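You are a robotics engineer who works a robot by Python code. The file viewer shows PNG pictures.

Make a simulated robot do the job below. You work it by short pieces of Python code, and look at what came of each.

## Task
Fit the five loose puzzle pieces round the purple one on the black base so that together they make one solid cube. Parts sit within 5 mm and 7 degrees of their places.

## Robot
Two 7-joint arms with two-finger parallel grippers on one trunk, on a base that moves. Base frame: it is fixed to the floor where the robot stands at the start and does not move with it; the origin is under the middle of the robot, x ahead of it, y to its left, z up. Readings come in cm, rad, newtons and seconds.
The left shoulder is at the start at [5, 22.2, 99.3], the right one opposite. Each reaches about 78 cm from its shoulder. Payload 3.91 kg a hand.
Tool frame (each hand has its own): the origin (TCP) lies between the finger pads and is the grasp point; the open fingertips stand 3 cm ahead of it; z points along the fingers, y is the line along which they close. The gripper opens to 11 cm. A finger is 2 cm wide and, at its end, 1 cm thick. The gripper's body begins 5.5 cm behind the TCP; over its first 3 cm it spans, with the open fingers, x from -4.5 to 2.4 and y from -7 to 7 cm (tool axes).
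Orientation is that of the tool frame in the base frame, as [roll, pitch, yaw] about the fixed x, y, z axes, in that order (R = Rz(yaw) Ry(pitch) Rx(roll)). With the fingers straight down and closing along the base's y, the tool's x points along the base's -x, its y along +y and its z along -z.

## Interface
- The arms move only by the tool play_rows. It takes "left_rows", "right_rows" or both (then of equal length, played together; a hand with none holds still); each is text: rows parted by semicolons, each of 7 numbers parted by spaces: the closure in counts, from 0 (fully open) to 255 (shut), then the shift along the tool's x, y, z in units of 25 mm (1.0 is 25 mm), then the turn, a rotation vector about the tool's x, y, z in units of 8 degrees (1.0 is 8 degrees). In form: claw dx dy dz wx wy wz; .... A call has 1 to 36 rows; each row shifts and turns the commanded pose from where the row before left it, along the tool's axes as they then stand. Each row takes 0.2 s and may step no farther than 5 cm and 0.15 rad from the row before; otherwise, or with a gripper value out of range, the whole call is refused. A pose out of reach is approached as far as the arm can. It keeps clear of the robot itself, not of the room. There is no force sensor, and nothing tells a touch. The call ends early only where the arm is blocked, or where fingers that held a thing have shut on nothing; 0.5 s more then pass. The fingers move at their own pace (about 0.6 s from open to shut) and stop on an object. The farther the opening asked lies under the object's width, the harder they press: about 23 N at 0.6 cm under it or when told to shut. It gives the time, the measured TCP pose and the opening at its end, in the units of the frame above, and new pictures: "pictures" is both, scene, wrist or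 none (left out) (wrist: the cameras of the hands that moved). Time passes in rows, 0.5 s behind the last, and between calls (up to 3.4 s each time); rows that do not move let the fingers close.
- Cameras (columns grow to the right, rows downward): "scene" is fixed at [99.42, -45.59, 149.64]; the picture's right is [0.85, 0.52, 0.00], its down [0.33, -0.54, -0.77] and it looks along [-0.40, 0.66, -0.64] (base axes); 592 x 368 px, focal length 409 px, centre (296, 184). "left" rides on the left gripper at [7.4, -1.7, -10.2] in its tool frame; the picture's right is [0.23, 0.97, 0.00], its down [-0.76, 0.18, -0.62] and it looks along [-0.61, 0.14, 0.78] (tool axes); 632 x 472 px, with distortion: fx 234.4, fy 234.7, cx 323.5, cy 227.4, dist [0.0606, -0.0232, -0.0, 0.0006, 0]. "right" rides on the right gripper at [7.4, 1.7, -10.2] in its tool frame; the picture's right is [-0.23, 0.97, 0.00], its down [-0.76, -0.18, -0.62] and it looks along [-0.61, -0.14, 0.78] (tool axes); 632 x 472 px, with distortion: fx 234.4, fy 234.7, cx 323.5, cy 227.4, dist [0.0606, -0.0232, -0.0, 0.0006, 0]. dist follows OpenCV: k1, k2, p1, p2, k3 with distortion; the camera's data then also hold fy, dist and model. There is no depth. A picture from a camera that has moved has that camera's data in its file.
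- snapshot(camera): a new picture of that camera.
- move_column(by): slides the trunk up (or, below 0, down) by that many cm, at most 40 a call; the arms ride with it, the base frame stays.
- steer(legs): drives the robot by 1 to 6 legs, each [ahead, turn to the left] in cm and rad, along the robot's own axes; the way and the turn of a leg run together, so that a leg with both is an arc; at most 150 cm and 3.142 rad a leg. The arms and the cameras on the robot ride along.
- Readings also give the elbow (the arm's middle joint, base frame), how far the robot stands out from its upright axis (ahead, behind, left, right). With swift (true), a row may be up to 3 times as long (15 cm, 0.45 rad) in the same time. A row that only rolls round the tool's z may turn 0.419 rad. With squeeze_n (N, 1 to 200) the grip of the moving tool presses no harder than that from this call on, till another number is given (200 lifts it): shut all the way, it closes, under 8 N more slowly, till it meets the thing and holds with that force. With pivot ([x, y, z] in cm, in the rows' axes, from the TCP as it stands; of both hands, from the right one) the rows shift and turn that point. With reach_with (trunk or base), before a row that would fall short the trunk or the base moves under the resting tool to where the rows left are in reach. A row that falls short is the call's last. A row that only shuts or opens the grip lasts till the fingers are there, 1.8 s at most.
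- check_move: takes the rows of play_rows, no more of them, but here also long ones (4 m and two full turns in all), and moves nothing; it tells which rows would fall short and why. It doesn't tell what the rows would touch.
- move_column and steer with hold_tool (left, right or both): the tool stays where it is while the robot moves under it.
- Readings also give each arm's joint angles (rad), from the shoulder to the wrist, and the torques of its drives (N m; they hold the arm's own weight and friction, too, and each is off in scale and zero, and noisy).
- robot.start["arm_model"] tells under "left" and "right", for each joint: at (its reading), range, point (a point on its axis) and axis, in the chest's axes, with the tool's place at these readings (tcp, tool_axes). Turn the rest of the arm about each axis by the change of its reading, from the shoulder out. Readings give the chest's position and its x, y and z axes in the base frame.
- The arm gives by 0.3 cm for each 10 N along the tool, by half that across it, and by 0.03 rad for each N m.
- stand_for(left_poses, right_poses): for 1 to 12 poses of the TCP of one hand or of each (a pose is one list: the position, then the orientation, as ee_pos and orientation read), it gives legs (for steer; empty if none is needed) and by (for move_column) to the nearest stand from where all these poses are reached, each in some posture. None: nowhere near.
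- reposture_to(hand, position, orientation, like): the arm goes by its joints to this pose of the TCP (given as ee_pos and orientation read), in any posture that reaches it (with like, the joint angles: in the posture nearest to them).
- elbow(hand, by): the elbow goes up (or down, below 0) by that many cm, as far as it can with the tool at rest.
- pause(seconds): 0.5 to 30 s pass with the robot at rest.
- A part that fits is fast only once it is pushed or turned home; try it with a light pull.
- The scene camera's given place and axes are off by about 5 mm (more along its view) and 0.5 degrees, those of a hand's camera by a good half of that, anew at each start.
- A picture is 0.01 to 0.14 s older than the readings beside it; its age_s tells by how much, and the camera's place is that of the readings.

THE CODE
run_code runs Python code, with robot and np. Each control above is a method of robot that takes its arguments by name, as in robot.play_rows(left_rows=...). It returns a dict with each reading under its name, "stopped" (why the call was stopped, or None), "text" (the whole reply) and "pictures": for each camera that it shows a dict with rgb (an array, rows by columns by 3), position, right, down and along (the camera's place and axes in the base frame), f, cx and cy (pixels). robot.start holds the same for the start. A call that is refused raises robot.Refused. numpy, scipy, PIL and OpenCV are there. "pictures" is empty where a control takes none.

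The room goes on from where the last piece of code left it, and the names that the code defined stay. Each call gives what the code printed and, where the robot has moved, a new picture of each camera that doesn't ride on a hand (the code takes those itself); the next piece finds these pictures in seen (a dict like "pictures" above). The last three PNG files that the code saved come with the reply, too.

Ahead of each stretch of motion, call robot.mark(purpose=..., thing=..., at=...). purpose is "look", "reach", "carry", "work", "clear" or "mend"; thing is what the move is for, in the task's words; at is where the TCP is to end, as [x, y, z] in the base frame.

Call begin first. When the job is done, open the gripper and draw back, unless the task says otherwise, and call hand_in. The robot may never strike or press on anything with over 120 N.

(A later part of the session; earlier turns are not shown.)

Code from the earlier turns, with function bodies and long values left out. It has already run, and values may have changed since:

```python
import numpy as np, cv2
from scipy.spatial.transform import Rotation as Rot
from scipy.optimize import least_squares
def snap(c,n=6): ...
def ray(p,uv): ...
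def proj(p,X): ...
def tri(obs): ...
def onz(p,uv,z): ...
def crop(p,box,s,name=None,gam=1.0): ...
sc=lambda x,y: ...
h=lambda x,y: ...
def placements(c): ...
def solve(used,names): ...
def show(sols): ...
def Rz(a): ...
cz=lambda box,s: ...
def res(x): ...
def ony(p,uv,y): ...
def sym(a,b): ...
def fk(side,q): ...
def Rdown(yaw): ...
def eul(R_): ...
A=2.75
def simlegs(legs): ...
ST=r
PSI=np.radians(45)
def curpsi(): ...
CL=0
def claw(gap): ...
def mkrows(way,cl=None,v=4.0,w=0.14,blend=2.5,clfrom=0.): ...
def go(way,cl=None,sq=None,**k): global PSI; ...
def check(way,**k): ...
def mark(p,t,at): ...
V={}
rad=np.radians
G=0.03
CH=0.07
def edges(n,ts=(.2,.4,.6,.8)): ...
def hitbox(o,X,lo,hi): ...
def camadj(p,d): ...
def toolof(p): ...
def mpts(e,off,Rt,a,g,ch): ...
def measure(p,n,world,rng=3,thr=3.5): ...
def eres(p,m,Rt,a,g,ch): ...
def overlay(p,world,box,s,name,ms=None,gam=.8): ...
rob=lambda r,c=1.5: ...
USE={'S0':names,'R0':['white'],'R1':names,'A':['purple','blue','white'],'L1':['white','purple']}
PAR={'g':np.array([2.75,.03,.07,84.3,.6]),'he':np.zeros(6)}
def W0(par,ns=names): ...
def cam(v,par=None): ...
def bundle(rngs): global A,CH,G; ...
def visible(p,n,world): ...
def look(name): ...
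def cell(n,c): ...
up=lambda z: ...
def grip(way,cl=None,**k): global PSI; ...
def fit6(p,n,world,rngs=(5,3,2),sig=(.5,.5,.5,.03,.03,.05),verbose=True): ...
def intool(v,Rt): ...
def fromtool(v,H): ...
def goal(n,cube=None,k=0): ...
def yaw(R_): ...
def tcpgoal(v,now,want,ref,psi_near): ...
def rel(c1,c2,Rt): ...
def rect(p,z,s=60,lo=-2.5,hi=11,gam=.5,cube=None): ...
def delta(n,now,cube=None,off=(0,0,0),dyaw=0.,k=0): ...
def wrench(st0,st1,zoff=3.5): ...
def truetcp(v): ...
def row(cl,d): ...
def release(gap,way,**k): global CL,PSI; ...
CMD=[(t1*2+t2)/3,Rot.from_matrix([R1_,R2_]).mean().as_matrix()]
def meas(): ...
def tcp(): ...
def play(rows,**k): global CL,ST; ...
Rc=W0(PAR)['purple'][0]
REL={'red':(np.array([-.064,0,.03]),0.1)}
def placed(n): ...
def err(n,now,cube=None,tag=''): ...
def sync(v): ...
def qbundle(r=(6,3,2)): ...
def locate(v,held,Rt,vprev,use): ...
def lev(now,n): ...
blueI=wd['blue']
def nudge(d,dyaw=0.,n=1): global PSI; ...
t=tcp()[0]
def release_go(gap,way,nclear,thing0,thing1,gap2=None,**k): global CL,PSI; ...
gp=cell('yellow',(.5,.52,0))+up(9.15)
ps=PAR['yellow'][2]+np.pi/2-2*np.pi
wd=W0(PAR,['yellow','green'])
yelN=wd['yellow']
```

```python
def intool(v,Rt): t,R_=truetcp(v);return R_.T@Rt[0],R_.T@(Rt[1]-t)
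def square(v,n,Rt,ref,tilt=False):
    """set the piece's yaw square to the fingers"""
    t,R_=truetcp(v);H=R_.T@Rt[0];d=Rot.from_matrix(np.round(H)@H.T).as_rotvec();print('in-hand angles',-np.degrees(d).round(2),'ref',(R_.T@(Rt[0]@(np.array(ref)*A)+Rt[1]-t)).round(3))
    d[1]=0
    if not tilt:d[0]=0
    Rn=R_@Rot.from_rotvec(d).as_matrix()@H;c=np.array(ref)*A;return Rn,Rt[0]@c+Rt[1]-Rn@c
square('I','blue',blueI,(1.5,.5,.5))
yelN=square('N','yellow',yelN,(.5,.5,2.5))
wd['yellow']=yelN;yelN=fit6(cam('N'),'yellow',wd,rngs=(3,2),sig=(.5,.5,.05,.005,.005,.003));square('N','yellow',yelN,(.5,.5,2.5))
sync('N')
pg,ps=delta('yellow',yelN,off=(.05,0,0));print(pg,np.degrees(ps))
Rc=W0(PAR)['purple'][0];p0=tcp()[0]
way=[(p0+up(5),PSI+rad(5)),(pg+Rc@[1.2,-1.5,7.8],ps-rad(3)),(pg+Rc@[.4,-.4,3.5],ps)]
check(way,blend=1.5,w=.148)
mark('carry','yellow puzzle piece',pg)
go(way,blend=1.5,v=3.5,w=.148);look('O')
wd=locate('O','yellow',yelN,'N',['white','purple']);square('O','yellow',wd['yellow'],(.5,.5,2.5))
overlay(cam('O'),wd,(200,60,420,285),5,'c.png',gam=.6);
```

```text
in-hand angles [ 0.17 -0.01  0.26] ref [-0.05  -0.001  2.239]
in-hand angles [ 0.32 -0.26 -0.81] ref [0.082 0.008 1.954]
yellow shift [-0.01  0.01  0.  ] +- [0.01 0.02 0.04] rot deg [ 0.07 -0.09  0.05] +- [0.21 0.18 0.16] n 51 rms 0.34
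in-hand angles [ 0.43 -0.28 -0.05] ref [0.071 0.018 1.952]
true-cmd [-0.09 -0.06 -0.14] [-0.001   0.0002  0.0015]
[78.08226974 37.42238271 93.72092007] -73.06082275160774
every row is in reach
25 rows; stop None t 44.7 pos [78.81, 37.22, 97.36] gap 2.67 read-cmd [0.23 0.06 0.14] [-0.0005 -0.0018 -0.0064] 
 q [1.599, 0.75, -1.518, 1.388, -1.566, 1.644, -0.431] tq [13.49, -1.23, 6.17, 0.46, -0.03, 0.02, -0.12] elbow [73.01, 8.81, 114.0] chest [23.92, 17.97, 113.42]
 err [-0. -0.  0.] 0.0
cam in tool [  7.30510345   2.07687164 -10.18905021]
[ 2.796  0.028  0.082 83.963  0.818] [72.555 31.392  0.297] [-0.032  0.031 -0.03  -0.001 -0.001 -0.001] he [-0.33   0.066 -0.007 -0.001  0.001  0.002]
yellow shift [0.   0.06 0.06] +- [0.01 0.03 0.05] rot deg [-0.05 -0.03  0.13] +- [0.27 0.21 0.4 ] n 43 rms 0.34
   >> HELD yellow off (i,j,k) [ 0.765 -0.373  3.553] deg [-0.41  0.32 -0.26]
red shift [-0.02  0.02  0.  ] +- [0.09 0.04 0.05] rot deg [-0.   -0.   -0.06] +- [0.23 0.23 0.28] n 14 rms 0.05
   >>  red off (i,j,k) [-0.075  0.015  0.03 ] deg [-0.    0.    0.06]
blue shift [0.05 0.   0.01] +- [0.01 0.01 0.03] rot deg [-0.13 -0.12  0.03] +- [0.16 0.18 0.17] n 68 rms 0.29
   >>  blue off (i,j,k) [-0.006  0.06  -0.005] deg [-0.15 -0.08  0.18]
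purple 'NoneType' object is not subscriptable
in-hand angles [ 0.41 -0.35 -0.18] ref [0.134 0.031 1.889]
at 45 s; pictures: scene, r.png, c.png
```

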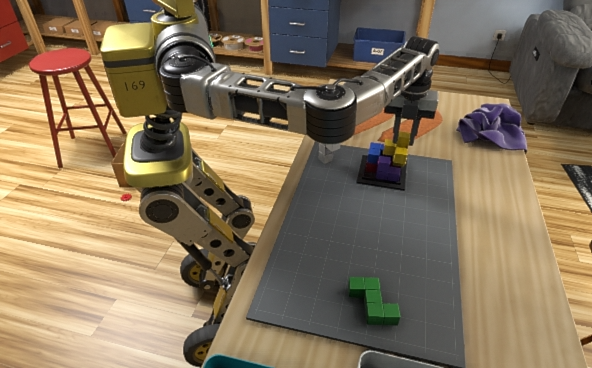

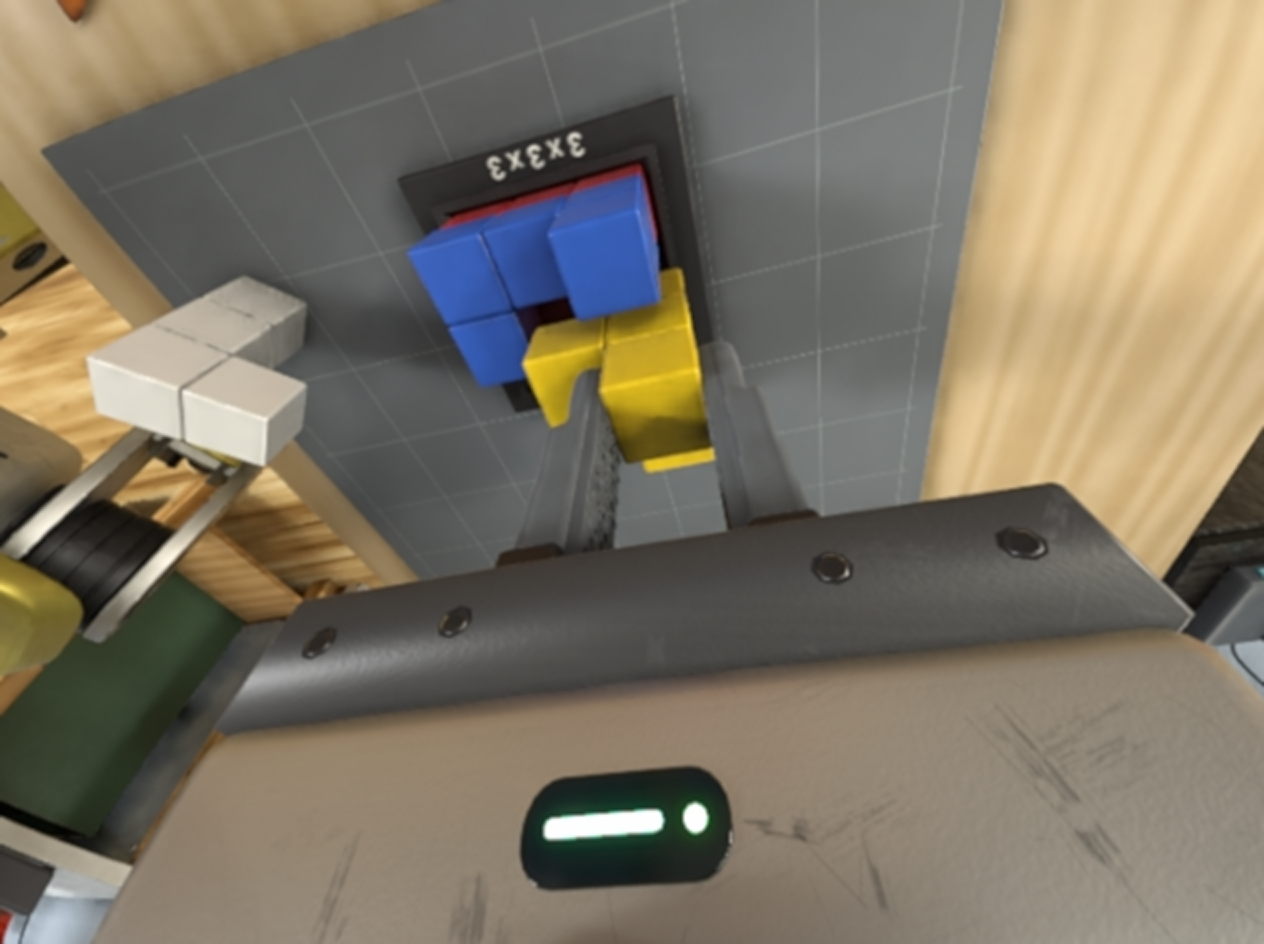

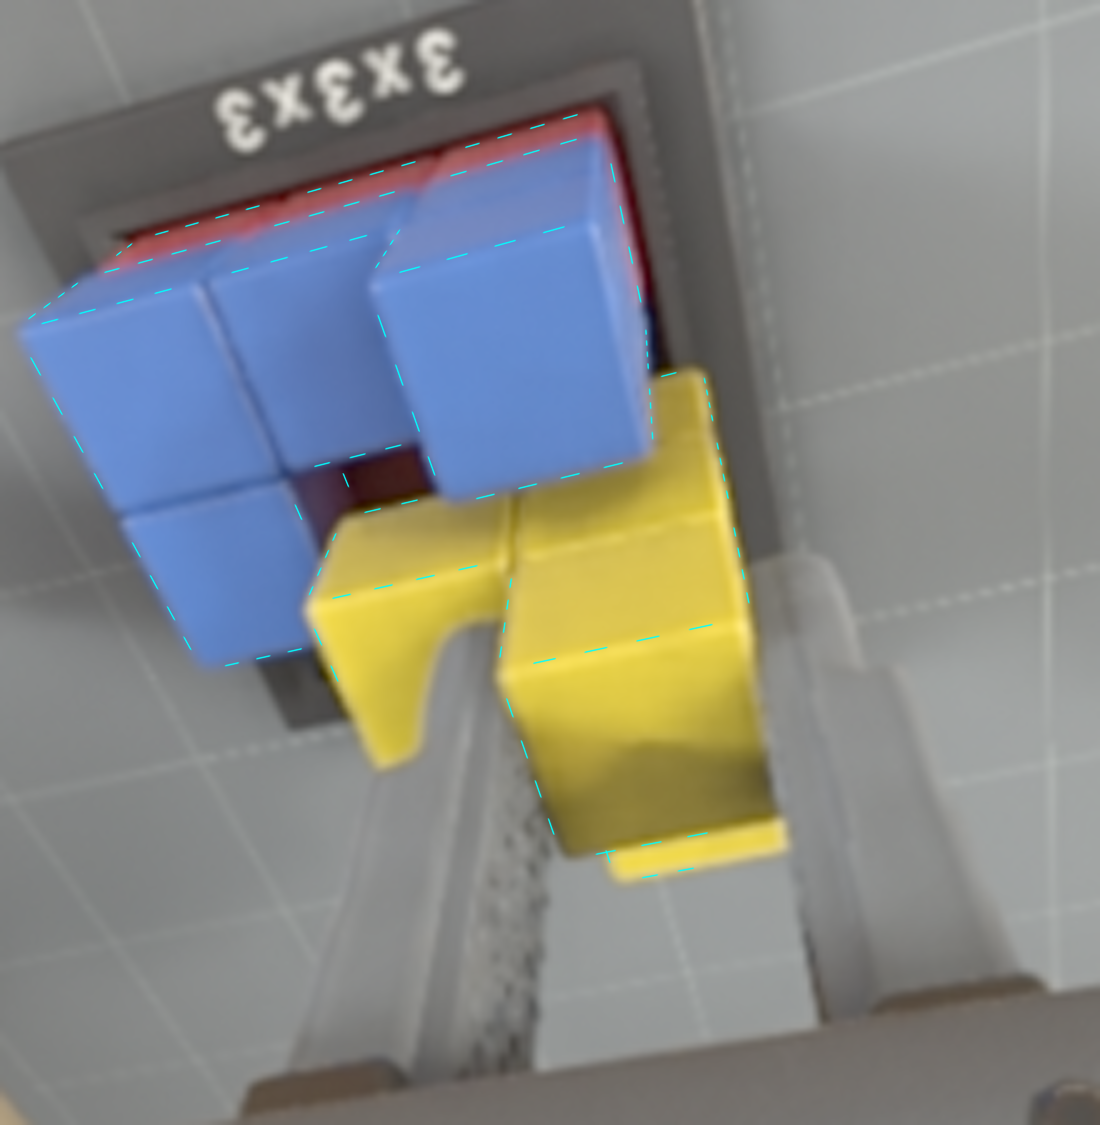

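```python
yelO=wd['yellow']
mark('carry','yellow puzzle piece',pg)
nudge([-.66,.40,-.45],.3,n=2);look('Q');wrench(V['O']['st'],ST,8)
wd=locate('Q','yellow',yelO,'O',['white','purple']);square('Q','yellow',wd['yellow'],(.5,.5,2.5))
overlay(cam('Q'),wd,(200,60,420,285),5,'c.png',gam=.6);
s=snap('scene');crop(s,(355,120,425,195),12,'b.png',.6);
```

```text
2 rows; stop None t 45.4 pos [78.13, 37.34, 96.8] gap 2.67 read-cmd [ 0.3  -0.01  0.03] [ 0.0001 -0.0037 -0.0037] 
 q [1.59, 0.75, -1.52, 1.415, -1.569, 1.635, -0.412] tq [12.83, -0.95, 5.88, 0.67, -0.16, -0.1, -0.08] elbow [72.7, 9.13, 113.98] chest [23.91, 17.97, 113.42]
cam in tool [  7.41113484   1.87740826 -10.24904664]
force on hand (i,j,k) [-0.5 -0.3  1.4] moment [0.01 0.04 0.03] dtq [-0.66  0.28 -0.29  0.21 -0.13 -0.12  0.04]
[ 2.796  0.028  0.081 83.96   0.821] [72.554 31.396  0.297] [ 0.026  0.055 -0.017 -0.001  0.001 -0.001] he [-0.328  0.068 -0.007 -0.001  0.001  0.002]
yellow shift [-0. -0. -0.] +- [0.02 0.04 0.06] rot deg [-0.08  0.02  0.01] +- [0.31 0.32 0.46] n 36 rms 0.25
   >> HELD yellow off (i,j,k) [0.03  0.064 3.166] deg [-0.51  0.23  0.32]
red shift [-0.02  0.03 -0.  ] +- [0.08 0.03 0.05] rot deg [0.   0.   0.01] +- [0.23 0.23 0.28] n 14 rms 0.05
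   >>  red off (i,j,k) [-0.071  0.022  0.03 ] deg [0.   0.   0.13]
blue shift [0.01 0.02 0.03] +- [0.01 0.01 0.03] rot deg [-0.15 -0.15  0.16] +- [0.17 0.17 0.18] n 66 rms 0.34
   >>  blue off (i,j,k) [-0.034  0.081  0.012] deg [-0.19 -0.09  0.31]
purple 'NoneType' object is not subscriptable
in-hand angles [ 0.46 -0.42 -0.2 ] ref [0.131 0.034 1.893]
at 45 s; pictures: scene, r.png, c.png, b.png
```

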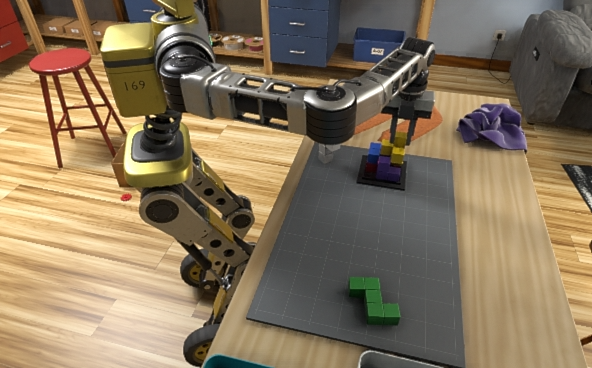

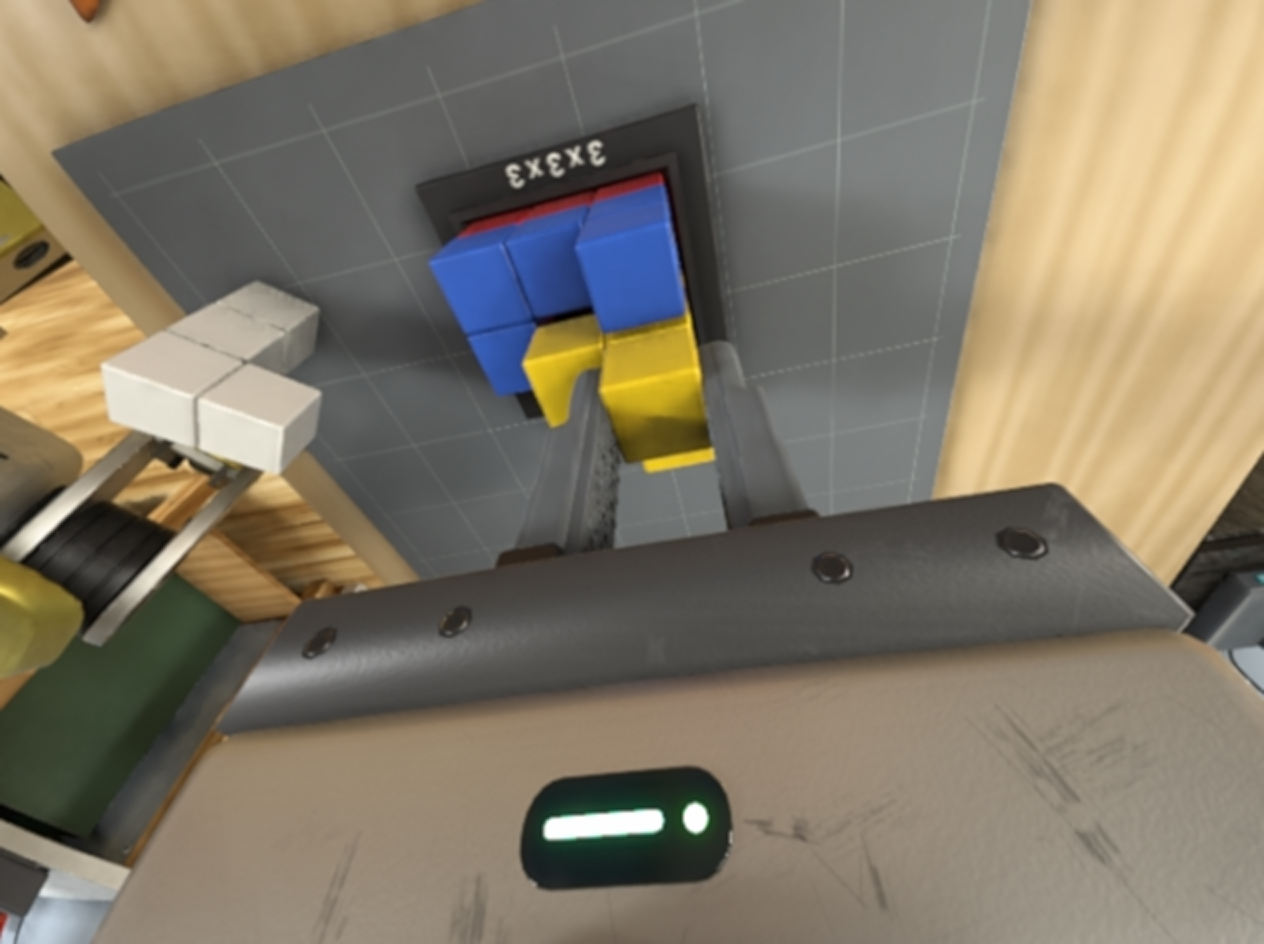

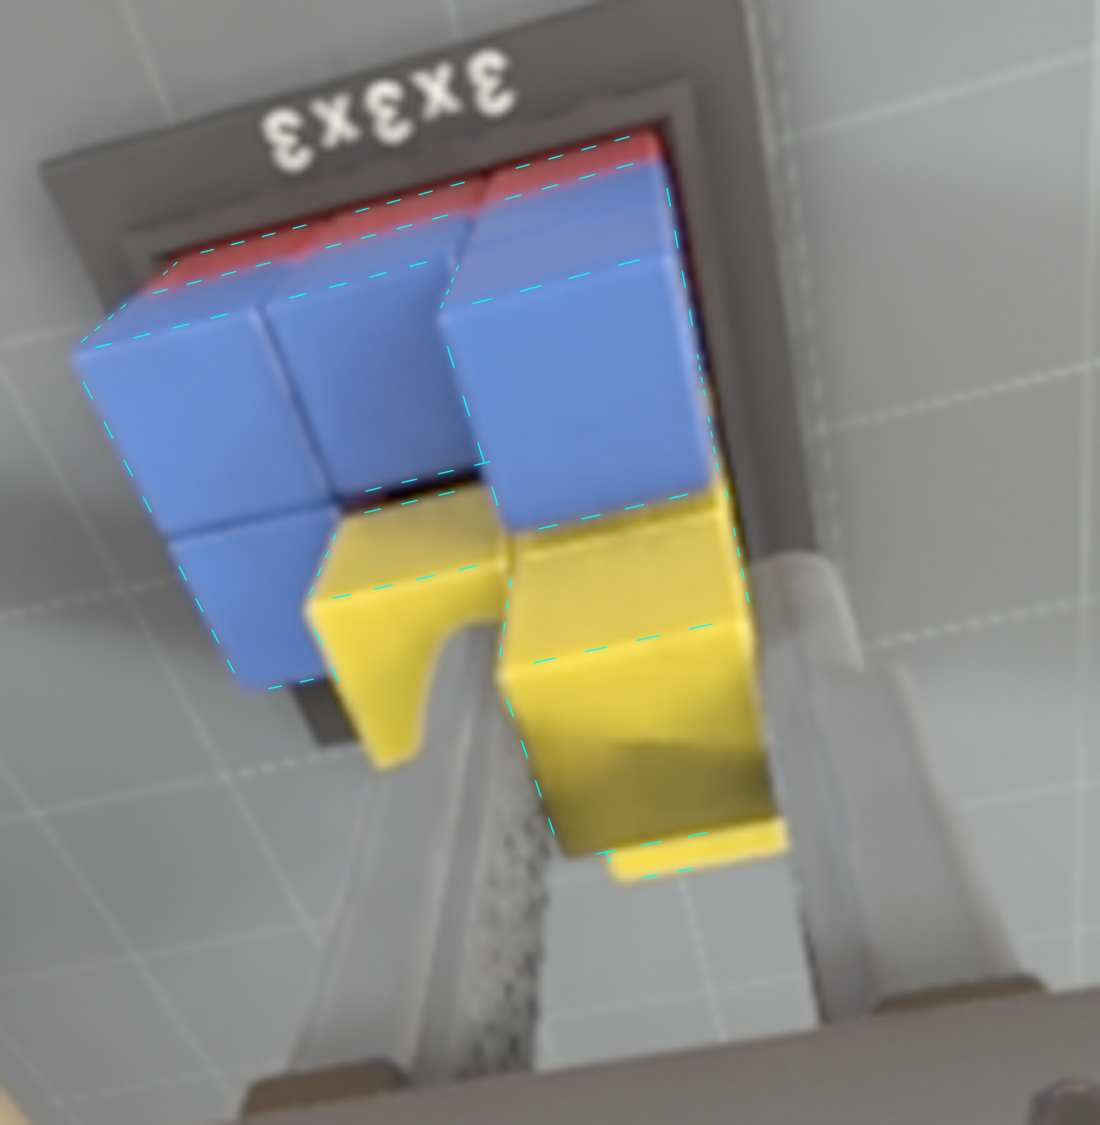

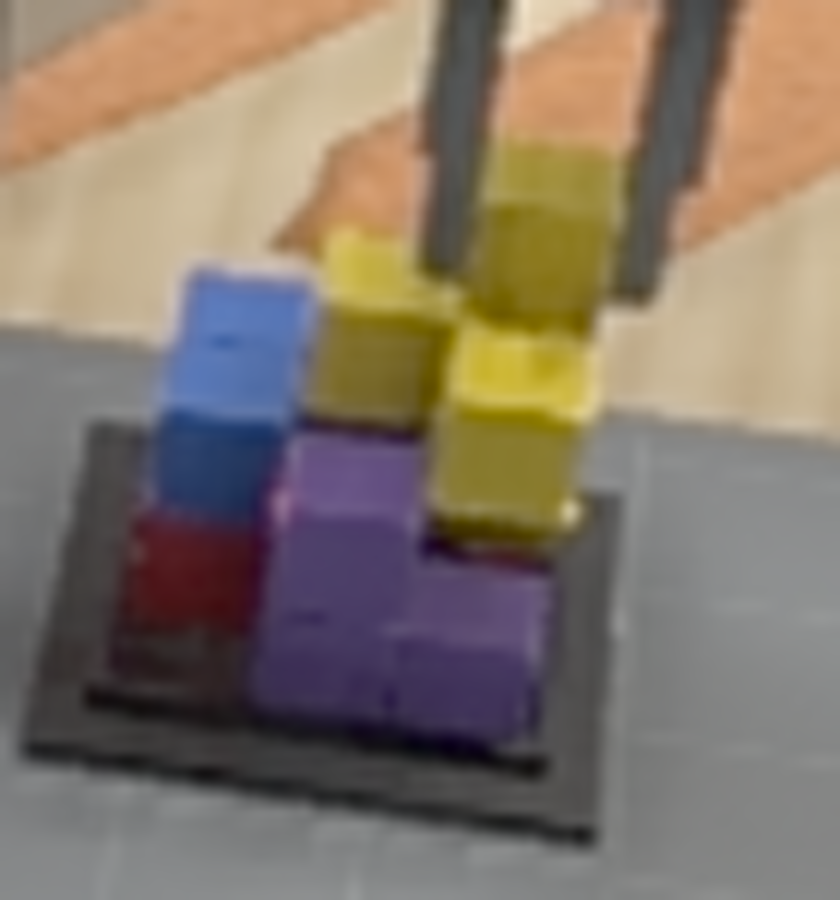

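```python
yelQ=wd['yellow']
def wrench(st0,st1,zoff=3.5):
    C=np.array(st1['chest axes']).T;t,R_,pts,axs=fk('right',st1['right_joint angles']);c=t+R_@[0,0,zoff]
    J=np.c_[np.cross(axs,(c-pts)/100),axs];d=np.array(st1['right_joint torques'])-st0['right_joint torques']
    s=np.array([1.2,1.2,.5,.4,.06,.06,.05]);pr=np.array([10,10,10,.15,.15,.15])
    x=np.linalg.lstsq(np.r_[J/s[:,None],np.diag(1/pr)],np.r_[-d/s,np.zeros(6)],rcond=None)[0];Rc=W0(PAR)['purple'][0]
    print('force on hand (i,j,k)',(Rc.T@C@x[:3]).round(1),'moment',(Rc.T@C@x[3:]).round(2),'dtq',d.round(2));return Rc.T@C@x[:3]
mark('carry','yellow puzzle piece',pg)
nudge([.04,0,-.8],-.1,n=2);f=wrench(V['O']['st'],ST,8)
if f[2]<5:
    nudge([0,0,-2.25],n=4);wrench(V['O']['st'],ST,8)
look('T')
wd=locate('T','yellow',yelQ,'Q',['white','purple']);square('T','yellow',wd['yellow'],(.5,.5,2.5))
overlay(cam('T'),wd,(200,60,420,285),5,'c.png',gam=.6);
s=snap('scene');crop(s,(355,120,425,195),12,'b.png',.6);
```

```text
2 rows; stop None t 46.1 pos [78.14, 37.38, 96.03] gap 2.67 read-cmd [0.27 0.02 0.06] [-0.0002 -0.0028  0.0001] 
 q [1.578, 0.75, -1.524, 1.415, -1.576, 1.621, -0.412] tq [12.82, -0.2, 6.19, 0.95, -0.19, -0.12, -0.13] elbow [72.73, 9.08, 113.62] chest [23.92, 17.96, 113.42]
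force on hand (i,j,k) [-0.5 -0.3  0.7] moment [ 0.01  0.06 -0.01] dtq [-0.67  1.03  0.02  0.49 -0.16 -0.14 -0.01]
4 rows; stop None t 47.3 pos [78.02, 37.19, 93.78] gap 2.67 read-cmd [ 0.15 -0.17  0.06] [-0.0002 -0.0028 -0.0019] 
 q [1.534, 0.754, -1.536, 1.422, -1.6, 1.576, -0.41] tq [12.59, -0.38, 5.98, 0.69, -0.14, 0.01, -0.11] elbow [73.01, 8.81, 112.6] chest [23.92, 17.96, 113.43]
force on hand (i,j,k) [-0.2  0.1  1. ] moment [0.   0.03 0.01] dtq [-0.9   0.85 -0.19  0.23 -0.11 -0.01  0.01]
cam in tool [  7.2373036    1.82215767 -10.33904718]
[ 2.795  0.029  0.078 83.969  0.819] [72.555 31.392  0.297] [-0.005 -0.075  0.009  0.001  0.     0.001] he [-0.332  0.067 -0.011 -0.001  0.001  0.002]
yellow shift [0.   0.31 0.36] +- [0.03 0.09 0.11] rot deg [-0.09  0.03 -0.89] +- [0.4  0.4  0.61] n 19 rms 0.36
   >> HELD yellow off (i,j,k) [0.096 0.313 0.446] deg [-0.48  0.31 -0.65]
red shift [ 0.    0.02 -0.  ] +- [0.07 0.03 0.05] rot deg [ 0.    0.   -0.06] +- [0.23 0.23 0.26] n 14 rms 0.06
   >>  red off (i,j,k) [-0.055  0.005  0.029] deg [0.   0.   0.06]
blue shift [ 0.03 -0.01  0.01] +- [0.01 0.01 0.03] rot deg [-0.09 -0.15 -0.01] +- [0.18 0.16 0.16] n 50 rms 0.24
   >>  blue off (i,j,k) [-0.023  0.053 -0.005] deg [-0.13 -0.11  0.14]
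purple shift [ 0. -0.  0.] +- [0.14 0.08 0.05] rot deg [0. 0. 0.] +- [0.23 0.23 1.15] n 1 rms 0.0
   >>  purple off (i,j,k) [-0.    -0.005  0.   ] deg [0. 0. 0.]
in-hand angles [ 0.51 -0.49  0.7 ] ref [0.427 0.14  1.536]
at 47 s; pictures: scene, r.png, c.png, b.png
```

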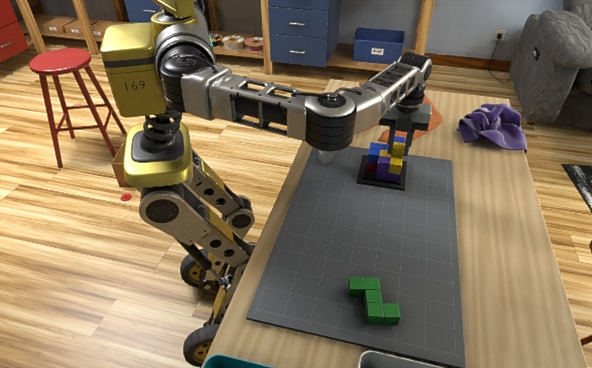

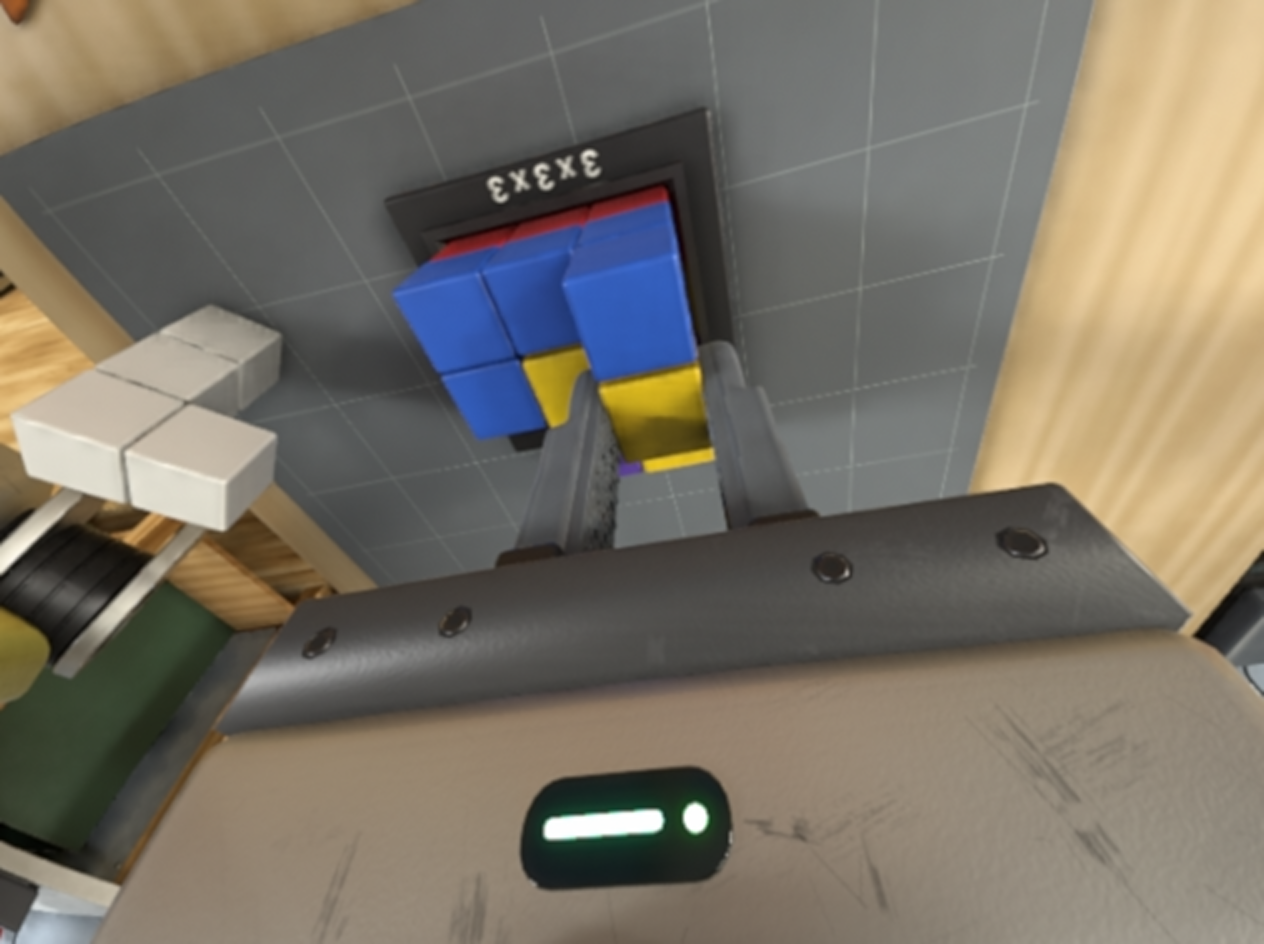

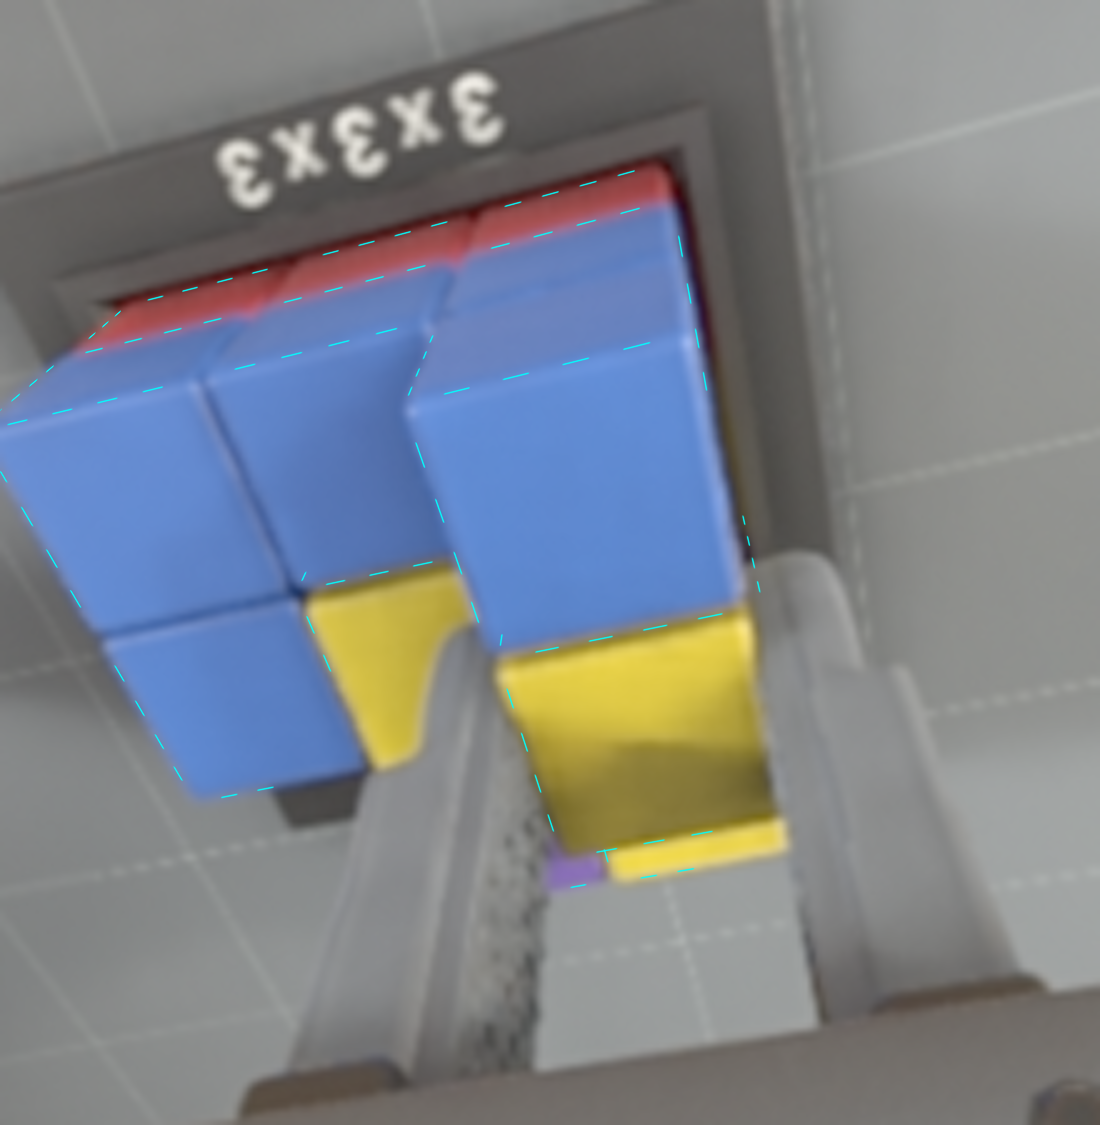

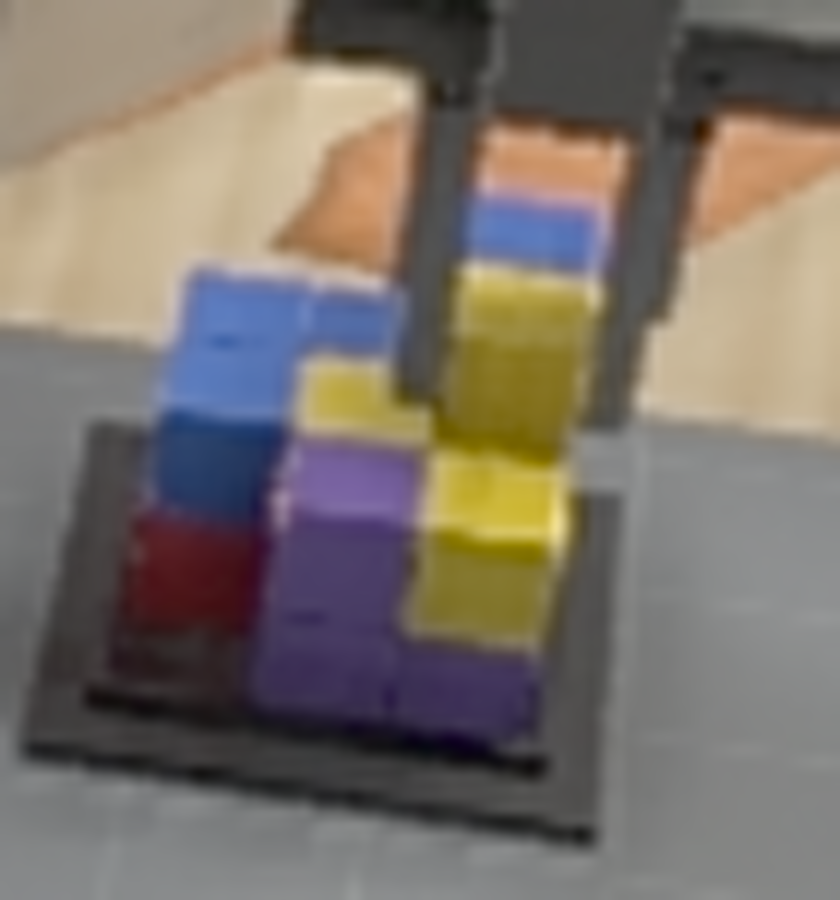

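```python
REL['yellow']=(np.array([.02,0,0]),0.1)
sync('T');t=tcp()[0]
gp=cell('white',(1,.5,0))+up(9.2);ps=PAR['white'][2]-np.pi/2
CL=claw(4.4);mark('clear','yellow puzzle piece',t+up(5.5))
play([row(CL,[0,0,-.05])]+mkrows([(t+up(5.5),PSI)],v=4));look('U')
wd=locate('U',None,None,None,['white','purple']);overlay(cam('U'),wd,(200,60,420,285),4,'c.png',gam=.6)
sync('U')
way=[(gp+up(7),ps),(gp,ps)];check(way,blend=1.5)
mark('reach','white puzzle piece',gp)
grip(way,claw(8),v=3.5,blend=1.5);look('W')
V['W']['extra']={**{n:placed(n) for n in REL},'white':W0(PAR)['white']};USE['W']=['purple'];qbundle()
wd={**W0(PAR),**{n:placed(n) for n in REL}};wd['white']=fit6(cam('W'),'white',wd,sig=(.5,.5,.1,.01,.01,.05));whW=wd['white'];square('W','white',whW,(1,.5,2.5))
overlay(cam('W'),wd,(200,50,632,300),3,'a.png');
```

```text
true-cmd [ 0.14 -0.01  0.03] [ 0.0011 -0.0033 -0.0017]
5 rows; stop None t 48.9 pos [78.11, 37.49, 99.33] gap 4.36 read-cmd [0.09 0.19 0.12] [-0.0002 -0.0028 -0.0019] 
 q [1.627, 0.738, -1.494, 1.395, -1.552, 1.689, -0.419] tq [13.05, -1.37, 5.79, 0.79, -0.1, 0.02, -0.05] elbow [72.54, 9.36, 114.91] chest [23.91, 17.96, 113.42]
cam in tool [  7.48152092   1.95554778 -10.30284949]
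[ 2.794  0.029  0.076 83.978  0.817] [72.561 31.393  0.296] [-0.052  0.024 -0.054 -0.001 -0.002  0.   ] he [-0.336  0.071 -0.017 -0.001  0.001  0.002]
red shift [-0.03  0.01  0.  ] +- [0.08 0.03 0.05] rot deg [-0.   -0.   -0.05] +- [0.23 0.23 0.31] n 14 rms 0.06
   >>  red off (i,j,k) [-0.088  0.006  0.031] deg [-0.    0.    0.07]
blue shift [ 0.03 -0.01  0.05] +- [0.01 0.01 0.04] rot deg [ 0.   -0.05 -0.01] +- [0.18 0.18 0.19] n 69 rms 0.35
   >>  blue off (i,j,k) [-0.021  0.052  0.029] deg [-0.01 -0.04  0.14]
yellow shift [-0.06 -0.01  0.03] +- [0.02 0.03 0.05] rot deg [-0.1  -0.02  0.37] +- [0.21 0.2  0.38] n 42 rms 0.31
   >>  yellow off (i,j,k) [-0.039  0.006  0.034] deg [-0.1   0.01  0.47]
purple shift [0.03 0.02 0.  ] +- [0.09 0.05 0.05] rot deg [-0.01  0.   -0.  ] +- [0.23 0.23 1.11] n 6 rms 0.19
   >>  purple off (i,j,k) [0.04  0.013 0.001] deg [-0.01  0.01 -0.  ]
true-cmd [0.15 0.21 0.11] [ 0.0002 -0.0026 -0.0015]
every row is in reach
11 rows; stop None t 52.2 pos [61.16, 33.41, 93.0] gap 5.42 read-cmd [-0.1  -0.07 -0.17] [-0.0016  0.0036  0.0039] 
 q [1.531, 0.819, -1.567, 2.082, -1.604, 1.559, 0.927] tq [9.51, -0.43, 5.6, 0.48, -0.15, -0.03, -0.11] elbow [73.0, 6.81, 112.29] chest [23.73, 17.92, 113.2]
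 err [-0. -0.  0.] 0.0
cam in tool [  7.21775038   1.70423228 -10.03084312]
white shift [-0.04 -0.01 -0.07] +- [0.02 0.02 0.04] rot deg [ 0.21 -0.1   0.39] +- [0.21 0.21 0.43] n 47 rms 0.29
in-hand angles [-0.21  0.29 -0.04] ref [0.051 0.003 2.052]
at 52 s; pictures: scene, c.png, r.png, a.png
```

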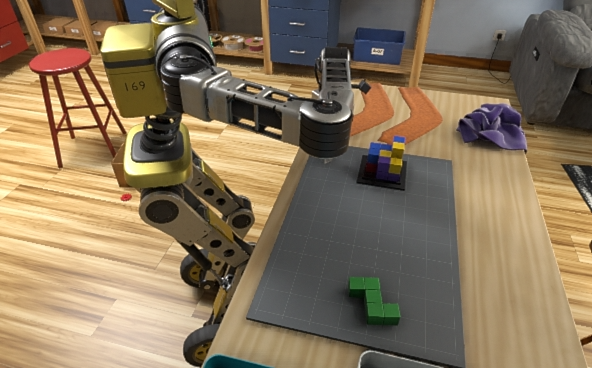

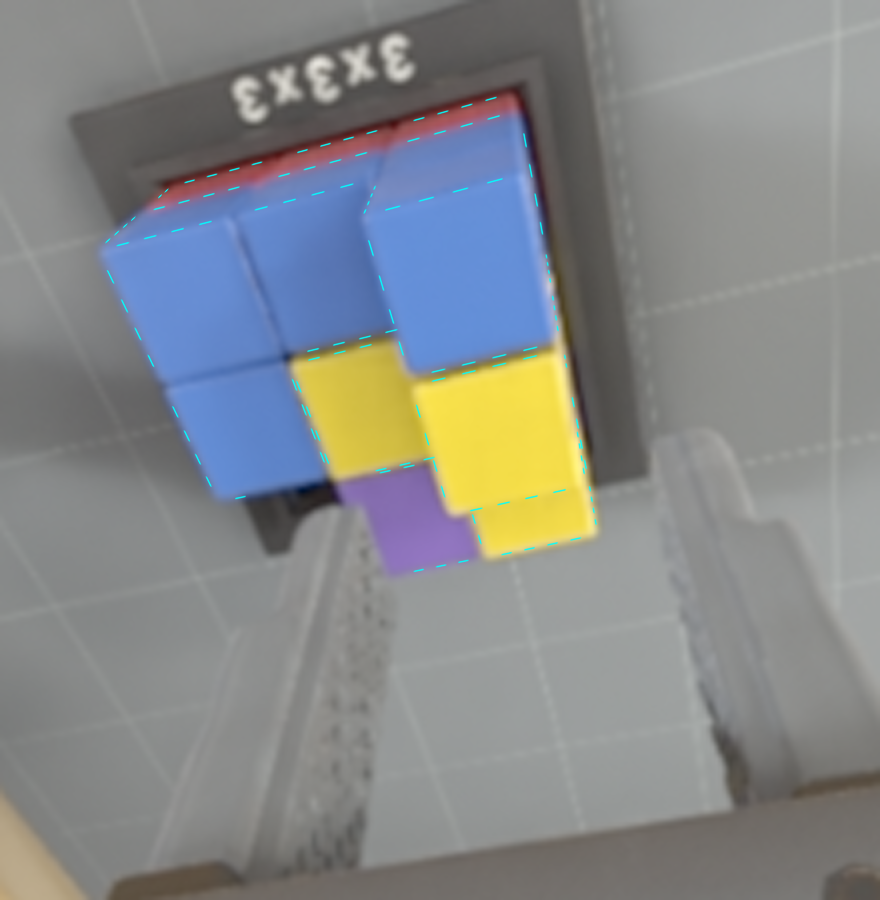

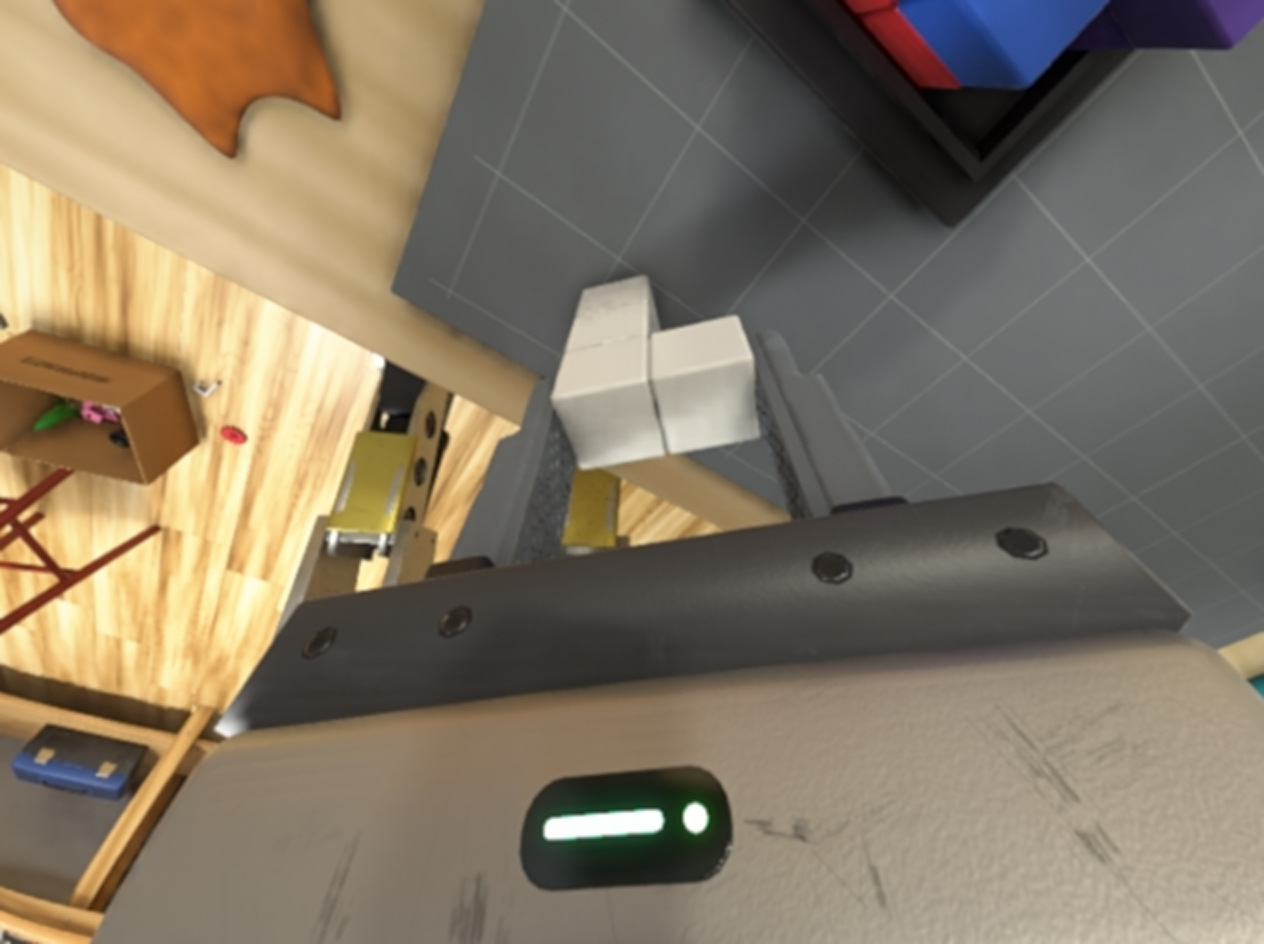

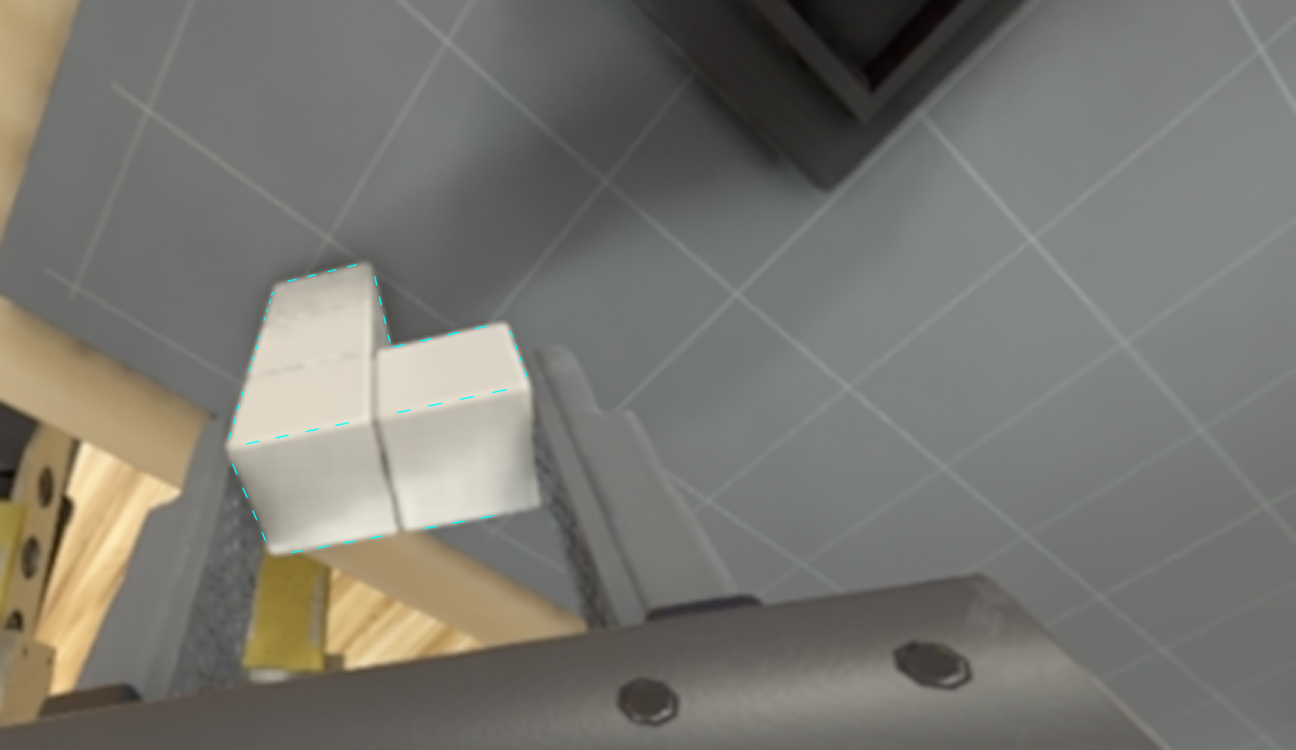

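```python
REL['yellow']=(np.array([-.03,0,0]),0.3);REL['blue']=(np.array([-.035,.06,-.01]),0.15)
sync('W')
pg,ps=delta('white',whW,off=(-.1,-.08,0));print(pg,np.degrees(ps))
Rc=W0(PAR)['purple'][0];p0=tcp()[0]
way=[(p0+up(3),PSI+rad(5)),(pg+Rc@[-3.5,-1,2.0],ps-rad(2)),(pg+Rc@[-.55,-.45,1.2],ps)]
check(way,blend=1.,w=.148)
mark('carry','white puzzle piece',pg)
go(way,blend=1.,v=3.,w=.148);look('X')
# placed pieces now serve as fixed marks, too
def locate2(v,held,Rt,vprev):
    PAR.setdefault('v'+v,np.zeros(6));x=np.zeros(6);sg=np.repeat([.1,.002],3)
    for rng in (6,4,2.5,2):
        wd={'purple':W0(PAR)['purple'],**{n:placed(n) for n in REL}};st=list(wd)
        if held: wd[held]=rel(cam(vprev),cam(v),Rt)
        M={n:measure(cam(v),n,wd,rng) for n in st};M={n:m for n,m in M.items() if m and len(m['e'])}
        o=least_squares(lambda x:np.concatenate([rob(eres(camadj(V[v],x+PAR['he']),m,wd[n],A,G,CH)/.3,1.5 if rng<4 else 4)*.5 for n,m in M.items()]+[x/sg]),x,x_scale=sg);x=o.x;PAR['v'+v]=x
    print('view',x.round(3),{n:(len(m['e']),float(np.std(eres(cam(v),m,wd[n],A,G,CH)).round(2))) for n,m in M.items()})
    if held:
        wd[held]=rel(cam(vprev),cam(v),Rt);err(held,wd[held],tag='AS GRIPPED')
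        err(held,fit6(cam(v),held,wd,rngs=(3,2),sig=(.2,.2,.05,.01,.01,.01)),tag='REFIT')
    return wd
wd=locate2('X','white',whW,'W')
overlay(cam('X'),wd,(220,60,460,285),5,'c.png',gam=.7);
```

```text
true-cmd [-0.05 -0.07 -0.23] [0.0008 0.0038 0.0065]
[73.06401151 34.37217739 93.84787434] 16.850517293870052
every row is in reach
20 rows; stop None t 56.6 pos [72.69, 33.68, 95.24] gap 5.42 read-cmd [ 0.02 -0.1   0.19] [-0.003   0.0043 -0.0075] 
 q [1.546, 0.887, -1.508, 1.745, -1.573, 1.616, -1.78] tq [11.63, -0.84, 6.1, 0.75, -0.19, -0.03, -0.1] elbow [72.71, 4.81, 113.0] chest [23.82, 17.88, 113.27]
 err [ 0. -0. -0.] 0.0
cam in tool [  7.29111791   1.7999824  -10.54216742]
view [-0.029 -0.05   0.001  0.001 -0.001 -0.001] {'red': (24, 0.57), 'blue': (24, 0.31), 'yellow': (17, 0.24)}
   >> AS GRIPPED white off (i,j,k) [-0.735 -0.498  1.428] deg [ 0.27  0.61 -0.52]
white shift [-0.01  0.01  0.02] +- [0.02 0.01 0.03] rot deg [0.   0.24 0.19] +- [0.19 0.23 0.36] n 47 rms 0.27
   >> REFIT white off (i,j,k) [-0.747 -0.489  1.445] deg [ 0.34  0.84 -0.34]
at 57 s; pictures: scene, r.png, c.png
```

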